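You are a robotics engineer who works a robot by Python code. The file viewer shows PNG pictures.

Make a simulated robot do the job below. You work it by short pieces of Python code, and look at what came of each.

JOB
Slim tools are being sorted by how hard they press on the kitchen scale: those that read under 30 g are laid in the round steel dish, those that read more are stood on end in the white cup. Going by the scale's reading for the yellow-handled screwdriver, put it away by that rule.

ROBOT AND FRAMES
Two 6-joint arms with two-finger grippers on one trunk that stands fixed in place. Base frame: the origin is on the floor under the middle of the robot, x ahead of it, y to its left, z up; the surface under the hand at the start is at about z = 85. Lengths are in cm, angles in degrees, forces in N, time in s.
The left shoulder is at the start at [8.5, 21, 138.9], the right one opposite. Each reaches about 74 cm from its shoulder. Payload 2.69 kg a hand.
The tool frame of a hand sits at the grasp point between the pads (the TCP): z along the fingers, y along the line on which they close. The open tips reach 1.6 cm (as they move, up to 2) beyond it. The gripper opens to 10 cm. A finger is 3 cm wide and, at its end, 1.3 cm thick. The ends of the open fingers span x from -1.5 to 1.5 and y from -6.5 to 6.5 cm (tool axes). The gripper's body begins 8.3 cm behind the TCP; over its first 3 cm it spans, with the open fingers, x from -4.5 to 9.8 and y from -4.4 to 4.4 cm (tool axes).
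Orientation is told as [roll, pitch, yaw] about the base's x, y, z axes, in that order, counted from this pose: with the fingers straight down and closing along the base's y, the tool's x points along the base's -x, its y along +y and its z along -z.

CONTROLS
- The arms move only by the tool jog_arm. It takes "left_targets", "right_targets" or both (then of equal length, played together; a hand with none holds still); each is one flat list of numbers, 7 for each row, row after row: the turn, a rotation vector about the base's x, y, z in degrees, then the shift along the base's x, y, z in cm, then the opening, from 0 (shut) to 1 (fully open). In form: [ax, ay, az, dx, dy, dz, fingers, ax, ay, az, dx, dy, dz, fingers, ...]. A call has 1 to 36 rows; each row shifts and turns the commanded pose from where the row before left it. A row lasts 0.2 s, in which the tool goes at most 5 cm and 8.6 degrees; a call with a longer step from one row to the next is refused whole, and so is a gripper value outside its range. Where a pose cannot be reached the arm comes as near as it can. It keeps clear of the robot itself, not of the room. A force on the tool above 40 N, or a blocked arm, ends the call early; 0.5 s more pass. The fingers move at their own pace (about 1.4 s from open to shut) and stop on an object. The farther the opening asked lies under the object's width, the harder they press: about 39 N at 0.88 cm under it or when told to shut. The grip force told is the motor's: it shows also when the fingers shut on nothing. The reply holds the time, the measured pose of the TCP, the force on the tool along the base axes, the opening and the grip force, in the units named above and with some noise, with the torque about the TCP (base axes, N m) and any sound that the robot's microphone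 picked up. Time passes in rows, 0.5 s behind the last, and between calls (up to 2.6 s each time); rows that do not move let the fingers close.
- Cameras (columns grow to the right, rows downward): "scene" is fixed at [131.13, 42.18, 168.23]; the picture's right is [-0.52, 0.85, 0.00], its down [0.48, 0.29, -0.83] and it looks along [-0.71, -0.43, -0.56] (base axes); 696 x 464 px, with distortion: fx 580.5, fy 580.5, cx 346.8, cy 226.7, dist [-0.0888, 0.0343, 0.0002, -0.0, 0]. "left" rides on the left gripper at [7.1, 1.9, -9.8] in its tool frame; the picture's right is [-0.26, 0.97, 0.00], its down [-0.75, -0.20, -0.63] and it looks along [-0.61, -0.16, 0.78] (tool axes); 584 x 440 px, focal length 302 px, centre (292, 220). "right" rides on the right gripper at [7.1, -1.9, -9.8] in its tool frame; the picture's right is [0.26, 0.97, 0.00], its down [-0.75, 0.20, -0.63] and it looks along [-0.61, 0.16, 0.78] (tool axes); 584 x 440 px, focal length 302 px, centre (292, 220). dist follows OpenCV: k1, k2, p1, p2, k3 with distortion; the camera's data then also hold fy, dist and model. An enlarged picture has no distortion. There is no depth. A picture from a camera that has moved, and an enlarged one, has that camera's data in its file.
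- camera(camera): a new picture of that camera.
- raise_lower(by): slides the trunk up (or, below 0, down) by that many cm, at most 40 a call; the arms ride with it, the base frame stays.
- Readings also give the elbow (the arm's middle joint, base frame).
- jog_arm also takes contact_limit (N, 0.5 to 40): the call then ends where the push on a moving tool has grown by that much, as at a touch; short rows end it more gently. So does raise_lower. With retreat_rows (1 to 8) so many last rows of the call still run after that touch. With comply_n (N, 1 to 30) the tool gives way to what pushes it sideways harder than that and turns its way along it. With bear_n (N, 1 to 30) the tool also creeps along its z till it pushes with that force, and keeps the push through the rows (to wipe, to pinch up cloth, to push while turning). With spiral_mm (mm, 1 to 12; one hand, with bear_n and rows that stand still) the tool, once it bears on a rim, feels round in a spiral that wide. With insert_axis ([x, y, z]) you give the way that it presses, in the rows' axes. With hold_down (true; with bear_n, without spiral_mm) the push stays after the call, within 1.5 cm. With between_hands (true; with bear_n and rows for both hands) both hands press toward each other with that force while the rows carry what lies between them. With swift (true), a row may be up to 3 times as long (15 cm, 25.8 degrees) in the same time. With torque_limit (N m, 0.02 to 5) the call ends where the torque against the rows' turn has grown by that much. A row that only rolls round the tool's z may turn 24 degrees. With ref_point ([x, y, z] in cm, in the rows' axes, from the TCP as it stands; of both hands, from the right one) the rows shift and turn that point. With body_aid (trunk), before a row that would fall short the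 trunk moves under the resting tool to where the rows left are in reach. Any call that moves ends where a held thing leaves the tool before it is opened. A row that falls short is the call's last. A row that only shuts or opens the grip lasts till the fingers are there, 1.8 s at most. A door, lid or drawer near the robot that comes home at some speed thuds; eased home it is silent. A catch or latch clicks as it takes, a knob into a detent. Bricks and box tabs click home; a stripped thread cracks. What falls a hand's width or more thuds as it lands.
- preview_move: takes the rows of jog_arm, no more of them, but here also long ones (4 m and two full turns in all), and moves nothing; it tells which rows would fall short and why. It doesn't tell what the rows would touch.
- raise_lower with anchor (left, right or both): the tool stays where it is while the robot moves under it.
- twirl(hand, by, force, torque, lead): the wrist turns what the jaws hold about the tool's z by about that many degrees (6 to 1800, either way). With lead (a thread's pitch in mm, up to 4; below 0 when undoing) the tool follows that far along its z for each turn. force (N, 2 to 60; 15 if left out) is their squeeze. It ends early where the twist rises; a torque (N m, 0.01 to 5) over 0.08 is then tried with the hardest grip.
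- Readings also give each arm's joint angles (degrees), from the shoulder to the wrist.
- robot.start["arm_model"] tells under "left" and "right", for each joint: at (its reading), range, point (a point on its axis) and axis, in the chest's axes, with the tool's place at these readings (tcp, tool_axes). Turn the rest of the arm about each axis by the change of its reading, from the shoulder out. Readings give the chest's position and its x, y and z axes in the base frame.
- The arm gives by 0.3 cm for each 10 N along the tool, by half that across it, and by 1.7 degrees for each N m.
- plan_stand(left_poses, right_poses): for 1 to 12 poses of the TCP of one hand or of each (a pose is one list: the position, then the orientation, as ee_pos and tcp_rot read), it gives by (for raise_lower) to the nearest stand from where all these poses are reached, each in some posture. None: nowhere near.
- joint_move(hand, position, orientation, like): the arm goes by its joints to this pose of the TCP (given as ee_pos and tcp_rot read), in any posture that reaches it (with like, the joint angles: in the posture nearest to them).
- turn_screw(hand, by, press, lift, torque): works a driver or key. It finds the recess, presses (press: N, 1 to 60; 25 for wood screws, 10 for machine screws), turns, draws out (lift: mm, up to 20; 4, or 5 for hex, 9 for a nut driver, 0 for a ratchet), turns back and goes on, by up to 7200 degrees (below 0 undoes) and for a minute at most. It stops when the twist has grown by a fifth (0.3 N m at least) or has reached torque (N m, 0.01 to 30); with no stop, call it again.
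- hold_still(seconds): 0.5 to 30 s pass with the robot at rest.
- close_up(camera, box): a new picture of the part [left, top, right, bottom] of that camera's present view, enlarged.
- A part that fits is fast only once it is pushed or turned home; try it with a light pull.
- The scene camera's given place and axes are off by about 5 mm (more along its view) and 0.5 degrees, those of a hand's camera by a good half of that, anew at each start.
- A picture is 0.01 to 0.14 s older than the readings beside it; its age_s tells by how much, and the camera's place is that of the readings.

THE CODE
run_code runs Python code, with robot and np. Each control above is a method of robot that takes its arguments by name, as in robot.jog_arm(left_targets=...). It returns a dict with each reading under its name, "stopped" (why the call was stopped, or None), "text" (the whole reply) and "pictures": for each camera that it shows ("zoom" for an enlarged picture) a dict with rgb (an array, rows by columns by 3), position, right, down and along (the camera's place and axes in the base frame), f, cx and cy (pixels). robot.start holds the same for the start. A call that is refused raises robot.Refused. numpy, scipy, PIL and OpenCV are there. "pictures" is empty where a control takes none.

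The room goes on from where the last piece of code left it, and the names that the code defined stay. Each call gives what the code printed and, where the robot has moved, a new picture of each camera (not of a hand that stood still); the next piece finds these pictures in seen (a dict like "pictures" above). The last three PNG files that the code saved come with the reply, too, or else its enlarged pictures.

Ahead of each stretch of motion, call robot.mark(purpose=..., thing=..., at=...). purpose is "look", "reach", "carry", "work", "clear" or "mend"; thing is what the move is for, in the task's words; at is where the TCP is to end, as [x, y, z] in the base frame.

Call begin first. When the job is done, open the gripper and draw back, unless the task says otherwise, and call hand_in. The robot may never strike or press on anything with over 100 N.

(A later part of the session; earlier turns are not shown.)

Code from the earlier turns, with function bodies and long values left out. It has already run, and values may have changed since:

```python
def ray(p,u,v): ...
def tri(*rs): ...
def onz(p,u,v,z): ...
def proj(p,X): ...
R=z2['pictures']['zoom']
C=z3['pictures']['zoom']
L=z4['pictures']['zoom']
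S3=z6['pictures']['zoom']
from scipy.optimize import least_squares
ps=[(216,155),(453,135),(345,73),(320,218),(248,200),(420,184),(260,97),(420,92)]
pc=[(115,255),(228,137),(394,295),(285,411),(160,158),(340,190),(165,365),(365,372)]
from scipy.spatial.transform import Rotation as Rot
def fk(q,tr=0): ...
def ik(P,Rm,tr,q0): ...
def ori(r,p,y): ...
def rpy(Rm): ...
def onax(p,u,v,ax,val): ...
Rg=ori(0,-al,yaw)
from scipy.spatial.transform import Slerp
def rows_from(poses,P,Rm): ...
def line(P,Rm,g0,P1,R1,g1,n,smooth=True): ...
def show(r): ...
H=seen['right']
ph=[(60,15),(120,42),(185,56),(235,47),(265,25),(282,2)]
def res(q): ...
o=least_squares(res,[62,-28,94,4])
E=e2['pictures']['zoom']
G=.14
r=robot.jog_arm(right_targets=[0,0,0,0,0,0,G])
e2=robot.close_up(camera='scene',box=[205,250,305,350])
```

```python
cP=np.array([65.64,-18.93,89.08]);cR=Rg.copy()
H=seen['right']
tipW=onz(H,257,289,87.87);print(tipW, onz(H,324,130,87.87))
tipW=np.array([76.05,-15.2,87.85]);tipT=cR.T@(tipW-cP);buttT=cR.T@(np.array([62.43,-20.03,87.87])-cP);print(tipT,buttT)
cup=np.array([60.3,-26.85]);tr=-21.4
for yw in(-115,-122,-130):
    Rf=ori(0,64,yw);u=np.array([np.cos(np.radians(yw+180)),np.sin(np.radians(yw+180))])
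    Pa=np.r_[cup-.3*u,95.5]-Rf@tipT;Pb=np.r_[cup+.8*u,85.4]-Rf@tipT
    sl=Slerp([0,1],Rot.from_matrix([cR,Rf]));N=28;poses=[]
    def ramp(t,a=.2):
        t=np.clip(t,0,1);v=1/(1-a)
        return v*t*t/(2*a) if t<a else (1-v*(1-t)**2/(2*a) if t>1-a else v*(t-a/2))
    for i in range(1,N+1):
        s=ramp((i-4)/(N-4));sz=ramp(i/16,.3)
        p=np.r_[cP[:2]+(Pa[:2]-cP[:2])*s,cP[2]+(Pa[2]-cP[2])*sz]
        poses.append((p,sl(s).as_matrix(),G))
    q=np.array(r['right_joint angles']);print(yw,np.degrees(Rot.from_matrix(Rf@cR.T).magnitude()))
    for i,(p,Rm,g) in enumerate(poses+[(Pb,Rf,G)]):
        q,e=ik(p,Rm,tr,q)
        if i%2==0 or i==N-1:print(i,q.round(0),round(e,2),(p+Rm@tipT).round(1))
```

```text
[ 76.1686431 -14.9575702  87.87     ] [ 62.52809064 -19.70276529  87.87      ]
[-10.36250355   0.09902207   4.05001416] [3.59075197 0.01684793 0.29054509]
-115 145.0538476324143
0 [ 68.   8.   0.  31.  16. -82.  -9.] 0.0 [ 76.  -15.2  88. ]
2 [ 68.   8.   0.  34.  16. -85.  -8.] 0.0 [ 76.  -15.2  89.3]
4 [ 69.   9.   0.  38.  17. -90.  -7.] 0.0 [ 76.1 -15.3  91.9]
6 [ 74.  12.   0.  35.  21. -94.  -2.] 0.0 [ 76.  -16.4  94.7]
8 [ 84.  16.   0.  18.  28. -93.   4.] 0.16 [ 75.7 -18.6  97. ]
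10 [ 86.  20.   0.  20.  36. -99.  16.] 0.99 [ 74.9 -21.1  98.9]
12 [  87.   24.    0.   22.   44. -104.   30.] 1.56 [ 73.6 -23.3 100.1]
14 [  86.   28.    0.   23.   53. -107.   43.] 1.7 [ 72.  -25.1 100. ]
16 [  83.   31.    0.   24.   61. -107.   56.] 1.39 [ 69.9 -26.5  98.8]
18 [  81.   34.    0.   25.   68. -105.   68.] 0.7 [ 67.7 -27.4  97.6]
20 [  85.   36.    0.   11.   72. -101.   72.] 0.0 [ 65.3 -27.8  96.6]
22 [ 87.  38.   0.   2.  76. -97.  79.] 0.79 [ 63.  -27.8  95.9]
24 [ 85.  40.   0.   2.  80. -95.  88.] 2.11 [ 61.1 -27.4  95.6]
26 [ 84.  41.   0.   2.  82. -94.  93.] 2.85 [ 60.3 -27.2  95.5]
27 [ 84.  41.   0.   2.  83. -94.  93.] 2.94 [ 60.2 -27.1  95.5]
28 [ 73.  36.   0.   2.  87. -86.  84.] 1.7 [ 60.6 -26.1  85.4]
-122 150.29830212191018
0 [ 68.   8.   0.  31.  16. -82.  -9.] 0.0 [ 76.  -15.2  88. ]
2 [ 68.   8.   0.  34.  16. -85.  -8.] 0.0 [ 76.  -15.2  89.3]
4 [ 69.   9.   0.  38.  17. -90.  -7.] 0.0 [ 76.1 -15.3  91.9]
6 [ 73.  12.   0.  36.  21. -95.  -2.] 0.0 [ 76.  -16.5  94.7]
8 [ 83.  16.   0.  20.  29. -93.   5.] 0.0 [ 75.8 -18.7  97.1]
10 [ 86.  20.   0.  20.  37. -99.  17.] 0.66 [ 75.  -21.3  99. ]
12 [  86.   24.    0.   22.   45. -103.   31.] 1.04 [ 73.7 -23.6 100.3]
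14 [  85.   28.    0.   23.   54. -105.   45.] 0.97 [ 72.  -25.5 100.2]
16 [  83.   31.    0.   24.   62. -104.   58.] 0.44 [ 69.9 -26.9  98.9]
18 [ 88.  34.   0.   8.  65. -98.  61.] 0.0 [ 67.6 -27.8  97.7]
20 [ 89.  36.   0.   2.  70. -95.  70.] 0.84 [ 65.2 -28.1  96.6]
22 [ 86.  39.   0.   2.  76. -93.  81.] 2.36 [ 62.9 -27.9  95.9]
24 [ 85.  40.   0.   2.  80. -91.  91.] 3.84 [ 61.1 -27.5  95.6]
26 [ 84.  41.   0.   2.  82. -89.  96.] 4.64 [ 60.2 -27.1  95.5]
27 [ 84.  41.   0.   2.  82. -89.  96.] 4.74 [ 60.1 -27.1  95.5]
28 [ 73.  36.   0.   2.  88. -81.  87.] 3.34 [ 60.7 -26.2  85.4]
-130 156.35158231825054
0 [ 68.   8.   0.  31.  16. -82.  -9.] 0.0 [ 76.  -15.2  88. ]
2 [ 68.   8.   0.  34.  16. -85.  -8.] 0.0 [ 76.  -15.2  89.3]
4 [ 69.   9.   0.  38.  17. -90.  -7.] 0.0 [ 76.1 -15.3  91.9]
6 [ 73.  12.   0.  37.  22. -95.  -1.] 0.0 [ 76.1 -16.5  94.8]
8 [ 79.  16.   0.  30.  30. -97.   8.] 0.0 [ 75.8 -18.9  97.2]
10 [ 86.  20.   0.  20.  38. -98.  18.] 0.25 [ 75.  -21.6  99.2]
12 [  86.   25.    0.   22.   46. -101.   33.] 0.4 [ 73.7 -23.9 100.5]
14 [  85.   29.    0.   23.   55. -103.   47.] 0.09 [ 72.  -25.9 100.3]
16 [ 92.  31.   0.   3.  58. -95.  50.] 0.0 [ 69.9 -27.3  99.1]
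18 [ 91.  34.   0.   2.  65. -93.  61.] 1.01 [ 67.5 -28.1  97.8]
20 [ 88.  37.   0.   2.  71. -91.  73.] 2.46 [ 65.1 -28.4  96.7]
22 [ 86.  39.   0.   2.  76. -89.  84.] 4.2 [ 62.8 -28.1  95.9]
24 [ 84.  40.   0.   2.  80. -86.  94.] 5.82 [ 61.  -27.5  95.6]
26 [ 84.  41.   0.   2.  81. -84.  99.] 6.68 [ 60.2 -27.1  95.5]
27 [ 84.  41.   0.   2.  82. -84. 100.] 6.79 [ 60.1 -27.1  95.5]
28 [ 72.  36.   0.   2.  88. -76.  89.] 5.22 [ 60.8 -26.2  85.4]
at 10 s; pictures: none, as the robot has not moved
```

```python
for yw in(-122,-115):
    Rf=ori(0,64,yw);u=np.array([np.cos(np.radians(yw+180)),np.sin(np.radians(yw+180))])
    Pa=np.r_[cup-.3*u,95.8]-Rf@tipT;Pb=np.r_[cup+.8*u,85.4]-Rf@tipT
    qa,e=ik(Pa,Rf,tr,[41,51,0,77,108,-72,130]);qb,e2_=ik(Pb,Rf,tr,qa);print(yw,qa.round(0),e,qb.round(0),e2_)
yw=-122
Rf=ori(0,64,yw);u=np.array([np.cos(np.radians(yw+180)),np.sin(np.radians(yw+180))])
Pa=np.r_[cup-.3*u,95.8]-Rf@tipT;Pb=np.r_[cup+.8*u,85.4]-Rf@tipT
qa,e=ik(Pa,Rf,tr,[41,51,0,77,108,-72,130])
lift=9
q1,e=ik(cP+[0,0,lift],cR,tr,r['right_joint angles'])
N=31;poses=[]
for i in range(1,N+1):
    s=ramp((i-4)/(N-4));p,Rm,_=fk(q1+(qa-q1)*s,tr)
    p=p-[0,0,lift*(1-ramp(i/8,.4))];poses.append((p,Rm,G))
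q=np.array(r['right_joint angles'])
for i,(p,Rm,g) in enumerate(poses):
    q,e=ik(p,Rm,tr,q)
    if i%2==0:print(i,q.round(0),round(e,2),p.round(1),(p+Rm@tipT).round(1))
rows=rows_from(poses,cP,cR);ar=np.array(rows).reshape(-1,7);print(np.linalg.norm(ar[:,:3],axis=1).max(),np.linalg.norm(ar[:,3:6],axis=1).max())
print(robot.preview_move(right_targets=rows_from(poses+line(Pa,Rf,G,Pb,Rf,G,4,False),cP,cR))['text'])
```

```text
-122 [ 44.  47.   0.  82.  92. -78. 142.] 6.472875177383078e-12 [ 38.  38.   0.  75.  87. -74. 128.] 3.351052877639505e-14
-115 [ 50.  46.   0.  72.  96. -85. 132.] 2.207497095849273e-14 [ 44.  38.   0.  64.  92. -81. 118.] 4.646195357906244e-13
0 [ 68.   8.   0.  32.  16. -82.  -9.] 0.0 [ 65.6 -18.9  89.4] [ 76.1 -15.2  88.1]
2 [ 69.   9.   0.  36.  16. -88.  -8.] 0.0 [ 65.6 -18.9  91.7] [ 76.1 -15.2  90.5]
4 [ 70.  10.   0.  41.  18. -94.  -6.] 0.0 [ 65.7 -19.   95.4] [ 76.1 -15.3  94.2]
6 [ 71.  12.   0.  44.  21. -96.  -0.] 0.0 [ 65.9 -19.3  97.7] [ 76.6 -16.6  96.8]
8 [ 70.  15.   0.  46.  26. -95.  10.] 0.0 [ 66.3 -20.1  98. ] [ 77.4 -19.1  97.3]
10 [ 67.  18.   0.  50.  33. -94.  23.] 0.0 [ 66.7 -21.1  98.2] [ 77.7 -22.4  97.4]
12 [ 65.  21.   0.  54.  40. -92.  37.] 0.0 [ 66.9 -22.1  98.7] [ 77.4 -25.4  97.2]
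14 [ 62.  24.   0.  58.  47. -90.  51.] 0.0 [ 66.9 -23.   99.4] [ 76.6 -27.9  96.7]
16 [ 59.  28.   0.  61.  53. -88.  65.] 0.0 [ 66.7 -23.9 100.3] [ 75.2 -29.8  96.1]
18 [ 57.  31.   0.  65.  60. -87.  78.] 0.0 [ 66.2 -24.8 101.3] [ 73.4 -30.9  95.4]
20 [ 54.  34.   0.  69.  67. -85.  92.] 0.0 [ 65.5 -25.4 102.5] [ 71.1 -31.3  94.9]
22 [ 51.  38.   0.  73.  74. -83. 106.] 0.0 [ 64.4 -25.9 103.7] [ 68.6 -30.9  94.6]
24 [ 49.  41.   0.  76.  81. -81. 119.] 0.0 [ 63.2 -26.2 104.9] [ 65.7 -29.9  94.7]
26 [ 46.  44.   0.  80.  87. -80. 132.] 0.0 [ 61.8 -26.3 106. ] [ 62.7 -28.5  95.1]
28 [ 45.  46.   0.  82.  91. -79. 139.] 0.0 [ 60.9 -26.3 106.7] [ 60.8 -27.5  95.6]
30 [ 44.  47.   0.  82.  92. -78. 142.] 0.0 [ 60.5 -26.3 106.9] [ 60.1 -27.1  95.8]
7.898047711691979 1.86328125
every row is in reach
at 10 s; pictures: scene
```

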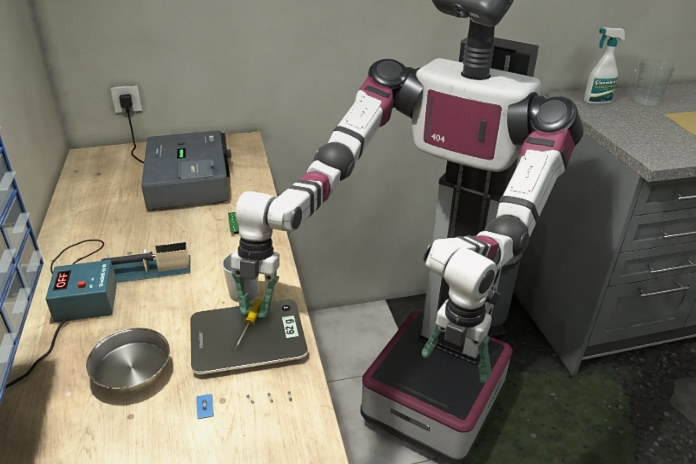

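```python
yw=-117
Rf=ori(0,64,yw);u=np.array([np.cos(np.radians(yw+180)),np.sin(np.radians(yw+180))])
Pa=np.r_[cup-.2*u,96.0]-Rf@tipT;Pb=np.r_[cup+.8*u,85.4]-Rf@tipT
qa,e=ik(Pa,Rf,tr,[41,51,0,77,108,-72,130])
lift=12
q1,e=ik(cP+[0,0,lift],cR,tr,r['right_joint angles'])
N=31;poses=[]
for i in range(1,N+1):
    s=ramp((i-4)/(N-4));p,Rm,_=fk(q1+(qa-q1)*s,tr)
    p=p-[0,0,lift*(1-ramp(i/9,.4))];poses.append((p,Rm,G))
print(np.array([(p+Rm@tipT)[2] for p,Rm,g in poses]).round(1))
rows=rows_from(poses,cP,cR)
t=robot.preview_move(right_targets=rows_from(poses+line(Pa,Rf,G,Pb,Rf,G,4,False),cP,cR))['text'];print(t)
if 'every row' in t:
    robot.mark(purpose='carry',thing='yellow-handled screwdriver',at=[float(x) for x in Pb])
    r=robot.jog_arm(right_targets=rows);show(r)
    e2=robot.close_up(camera='scene',box=[180,170,320,345]);e1=robot.close_up(camera='right',box=[130,100,450,400])
```

```text
[88.2 89.1 90.6 92.7 95.  97.1 98.6 99.5 99.8 99.6 99.4 99.2 98.8 98.4
 98.  97.6 97.1 96.6 96.2 95.8 95.5 95.2 95.  95.  95.  95.1 95.4 95.6
 95.8 96.  96. ]
every row is in reach
{'stopped': None, 'clock': 16.8, 'right_ee_pos': [60.49, -26.02, 107.06], 'right_tcp_rot': [0.3, 64.1, -116.7], 'right_force': [0.4, 0.5, -1.4], 'right_wrist_torque': [0.01, -0.04, 0.0], 'right_opening': 2.19, 'right_grip_force': 23.7, 'right_joint angles': [48.2, 46.0, 0.0, 75.6, 95.3, -83.3, 135.4], 'right_elbow': [29.37, -38.42, 107.31], "right joints allow a turn about the tool's z of": [30.0, -300.0], 'chest position': [0.01, 0.02, 116.84]}
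at 17 s; pictures: scene, right, 029_zoom.png, 030_zoom.png
```

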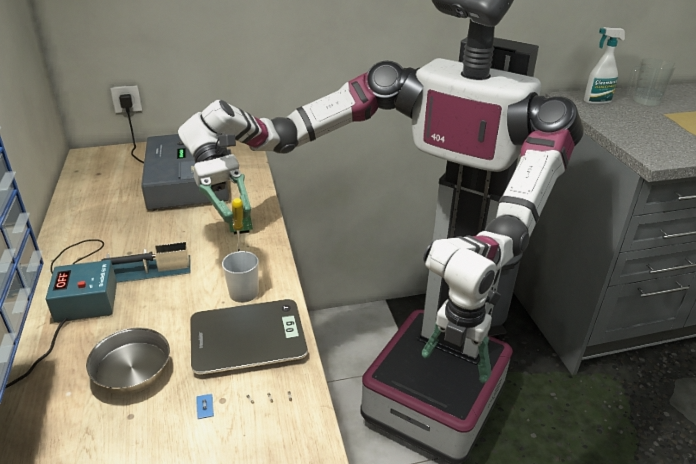

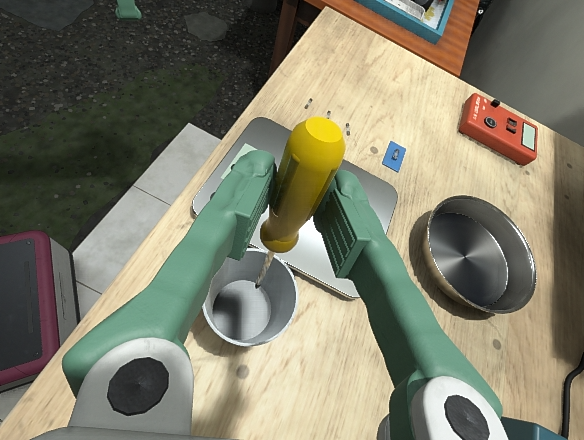

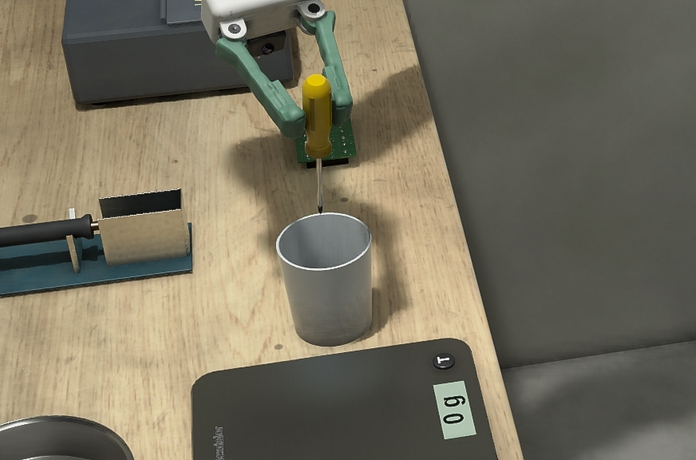

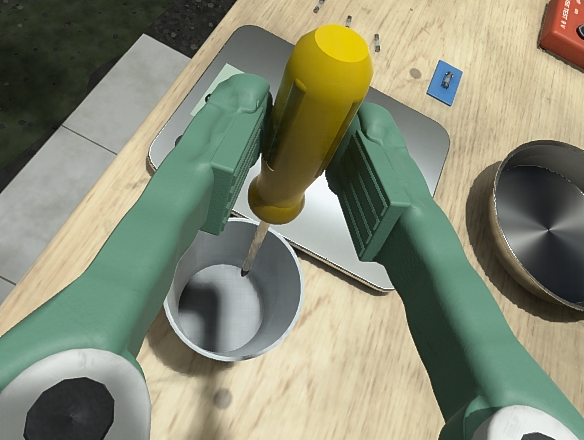

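```python
E=e2['pictures']['zoom'];Z=e1['pictures']['zoom']
print('tip',tri(ray(E,321,213),ray(Z,244,276)),'plan',Pa+Rf@tipT)
pz=[(305,285),(235,362),(165,305),(240,217),(285,338),(190,345),(290,245)]
def circ(p,pts,z):
    X=np.array([onz(p,a_,b_,z)[:2] for a_,b_ in pts])
    return least_squares(lambda q:np.linalg.norm(X-q[:2],axis=1)-q[2],[60,-27,3]).x.round(2)
print('rim',circ(Z,pz,93.45))
fz=[(263,305),(222,264),(178,308),(222,351),(250,275),(252,337)]
fc=[(214,180),(320,282),(250,255),(375,255),(219,150),(285,276)]
for z in(85,85.4,86):print(z,circ(Z,fz,z),circ(C,fc,z))
```

```text
tip (array([ 60.24, -27.21,  96.05]), [0.04, 0.04]) plan [ 60.2092019 -27.0282013  96.       ]
rim [ 60.24 -27.18   3.79]
85 [ 60.18 -27.14   2.98] [ 60.21 -26.71   3.08]
85.4 [ 60.13 -27.18   2.95] [ 60.08 -26.67   3.04]
86 [ 60.06 -27.24   2.89] [ 59.88 -26.61   2.99]
at 17 s; pictures: none, as the robot has not moved
```

```python
cP=Pa.copy();cR=Rf
Pm=np.array([60.56,-26.18,86.2])-Rf@tipT
poses=line(cP,cR,G,Pm,Rf,G,10,False)+[(Pm-[0,0,.12*k],Rf,G) for k in range(1,12)]
r=robot.jog_arm(right_targets=rows_from(poses,cP,cR),contact_limit=2.5);show(r)
print('tip',np.array(r['right_ee_pos'])+ori(*r['right_tcp_rot'])@tipT)
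e2=robot.close_up(camera='scene',box=[190,210,300,320]);e1=robot.close_up(camera='right',box=[130,100,450,400])
```

```text
{'stopped': "stopped in row 21 (right hand): the force on the tool changed by as much as was asked; the commanded pose now lies on the row's line, as far along as the tool got", 'clock': 23.4, 'right_ee_pos': [60.79, -25.26, 96.3], 'right_tcp_rot': [0.3, 64.1, -116.5], 'right_force': [1.0, 0.5, -0.2], 'right_wrist_torque': [0.03, -0.01, 0.01], 'right_opening': 2.19, 'right_grip_force': 23.0, 'right_joint angles': [41.9, 38.1, 0.0, 67.4, 90.8, -78.9, 121.0], 'right_elbow': [28.41, -36.15, 102.86], "right joints allow a turn about the tool's z of": [50.0, -290.0], 'chest position': [-0.01, 0.03, 116.83]}
tip [ 60.50330999 -26.10445771  85.20952661]
at 23 s; pictures: scene, right, 033_zoom.png, 034_zoom.png
```

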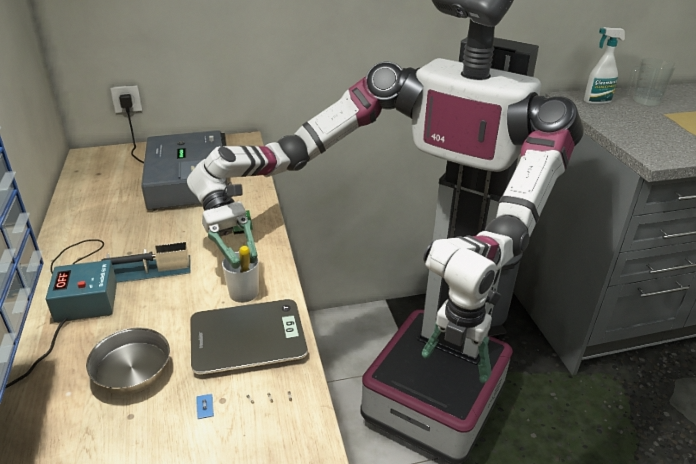

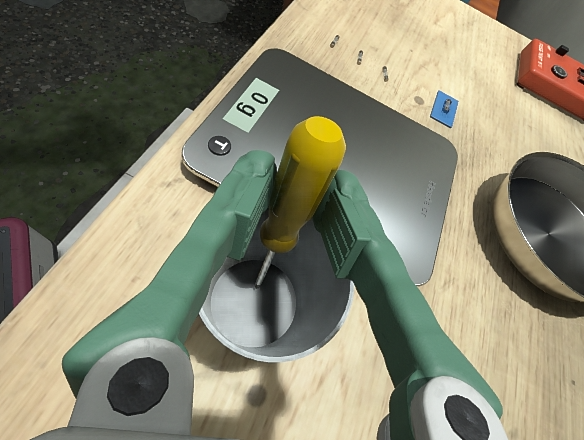

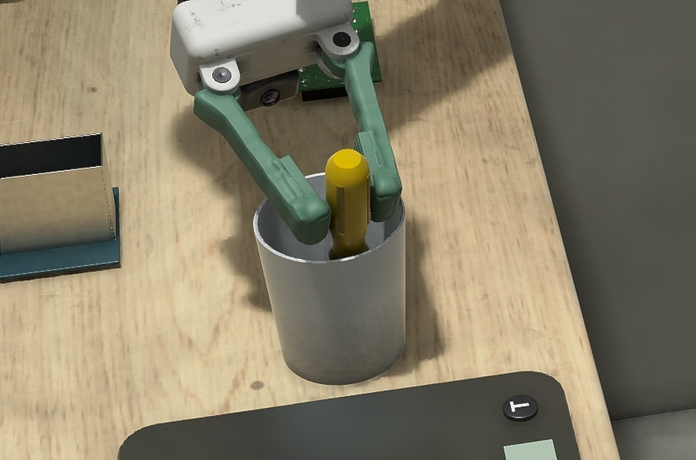

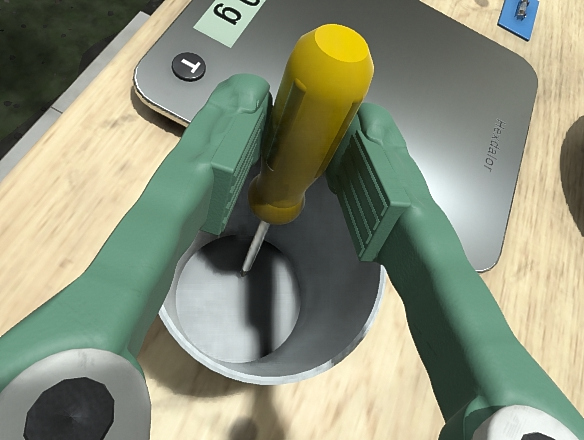

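```python
cP=np.array(r['right_ee_pos']);Pr=cP-7*Rf[:,2]+[0,0,6]
robot.mark(purpose='clear',thing='yellow-handled screwdriver',at=[float(x) for x in Pr])
r=robot.jog_arm(right_targets=[0,0,0,0,0,0,.5]);show(r)
e2=robot.close_up(camera='scene',box=[190,210,300,320])
```

```text
{'stopped': None, 'clock': 24.3, 'right_ee_pos': [60.8, -25.27, 96.27], 'right_tcp_rot': [0.3, 64.1, -116.5], 'right_force': [0.0, 0.6, 0.3], 'right_mean force': [-0.03, 0.02, 0.11], 'right_wrist_torque': [-0.02, 0.0, 0.01], 'right_opening': 4.99, 'right_grip_force': 0.1, 'right_joint angles': [41.9, 38.0, 0.0, 67.4, 90.8, -78.9, 121.0], 'right_elbow': [28.41, -36.15, 102.86], "right joints allow a turn about the tool's z of": [50.0, -290.0], 'chest position': [0.0, 0.02, 116.84]}
at 24 s; pictures: scene, right, 037_zoom.png
```

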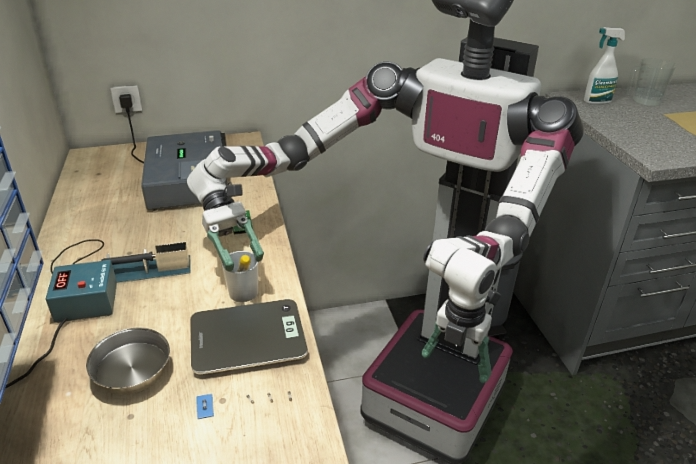

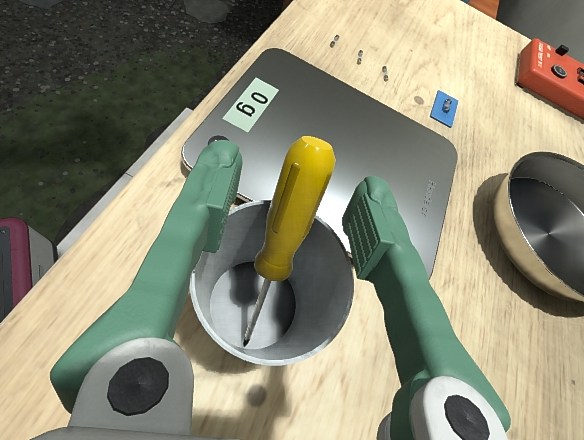

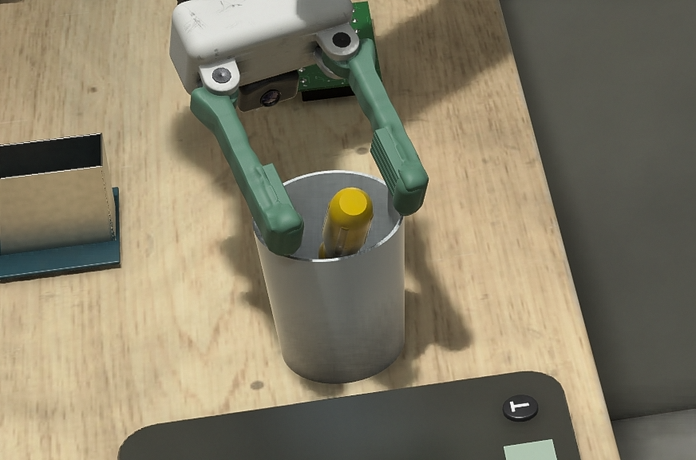

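```python
rows=rows_from(line(cP,Rf,.5,Pr,Rf,1,6),cP,Rf)
t=robot.preview_move(right_targets=rows)['text'];print(t)
if 'every row' in t:
    r=robot.jog_arm(right_targets=rows);print(r['text'])
e2=robot.close_up(camera='scene',box=[190,210,300,320]);e1=robot.close_up(camera='right',box=[170,100,370,300])
```

```text
every row is in reach
clock: 26.0
left_ee_pos: [56.13, 21.14, 88.05]
left_tcp_rot: [0.0, 0.1, 0.1]
left_force: [0.2, -0.4, -0.4]
left_wrist_torque: [0.01, 0.01, -0.01]
left_opening: 10.02
left_grip_force: 0.1
left_joint angles: [52.7, 6.5, 0.0, 62.9, 11.5, -113.2, 13.3]
left_elbow: [32.54, 20.47, 101.85]
right_ee_pos: [58.12, -31.05, 105.22]
right_tcp_rot: [0.0, 63.9, -117.2]
right_force: [-0.3, 0.5, -0.2]
right_wrist_torque: [0.04, 0.01, -0.01]
right_opening: 9.99
right_grip_force: 0.1
right_joint angles: [43.2, 53.0, 0.0, 73.5, 103.2, -83.5, 129.3]
right_elbow: [26.52, -41.47, 107.84]
right joints allow a turn about the tool's z of: [40.0, -300.0]
trunk travel left (down, up): [-72.6, 21.4]
chest position: [0.01, 0.02, 116.84]
chest axes: [[1.0, 0.0, -0.0003], [0.0, 1.0, 0.0001], [0.0003, -0.0001, 1.0]]
at 26 s; pictures: scene, right, 041_zoom.png, 042_zoom.png
```

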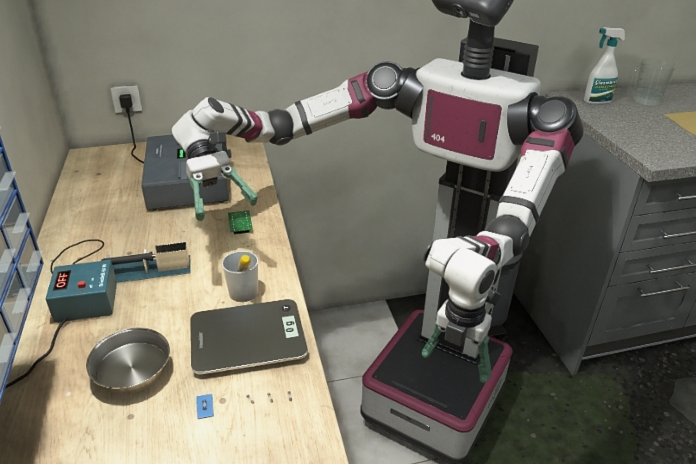

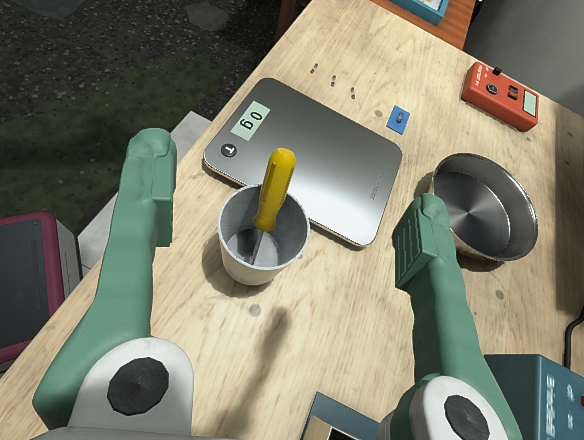

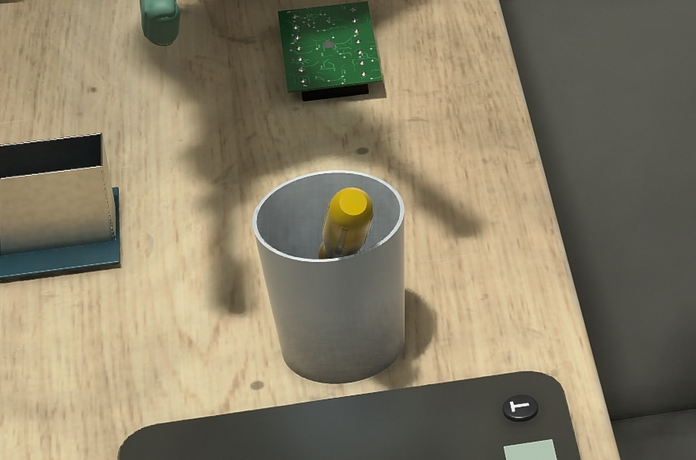

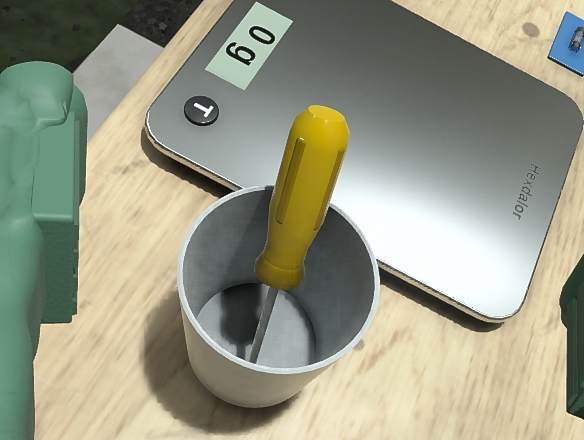

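Request:
hand_in()

```text
Handed in.
```

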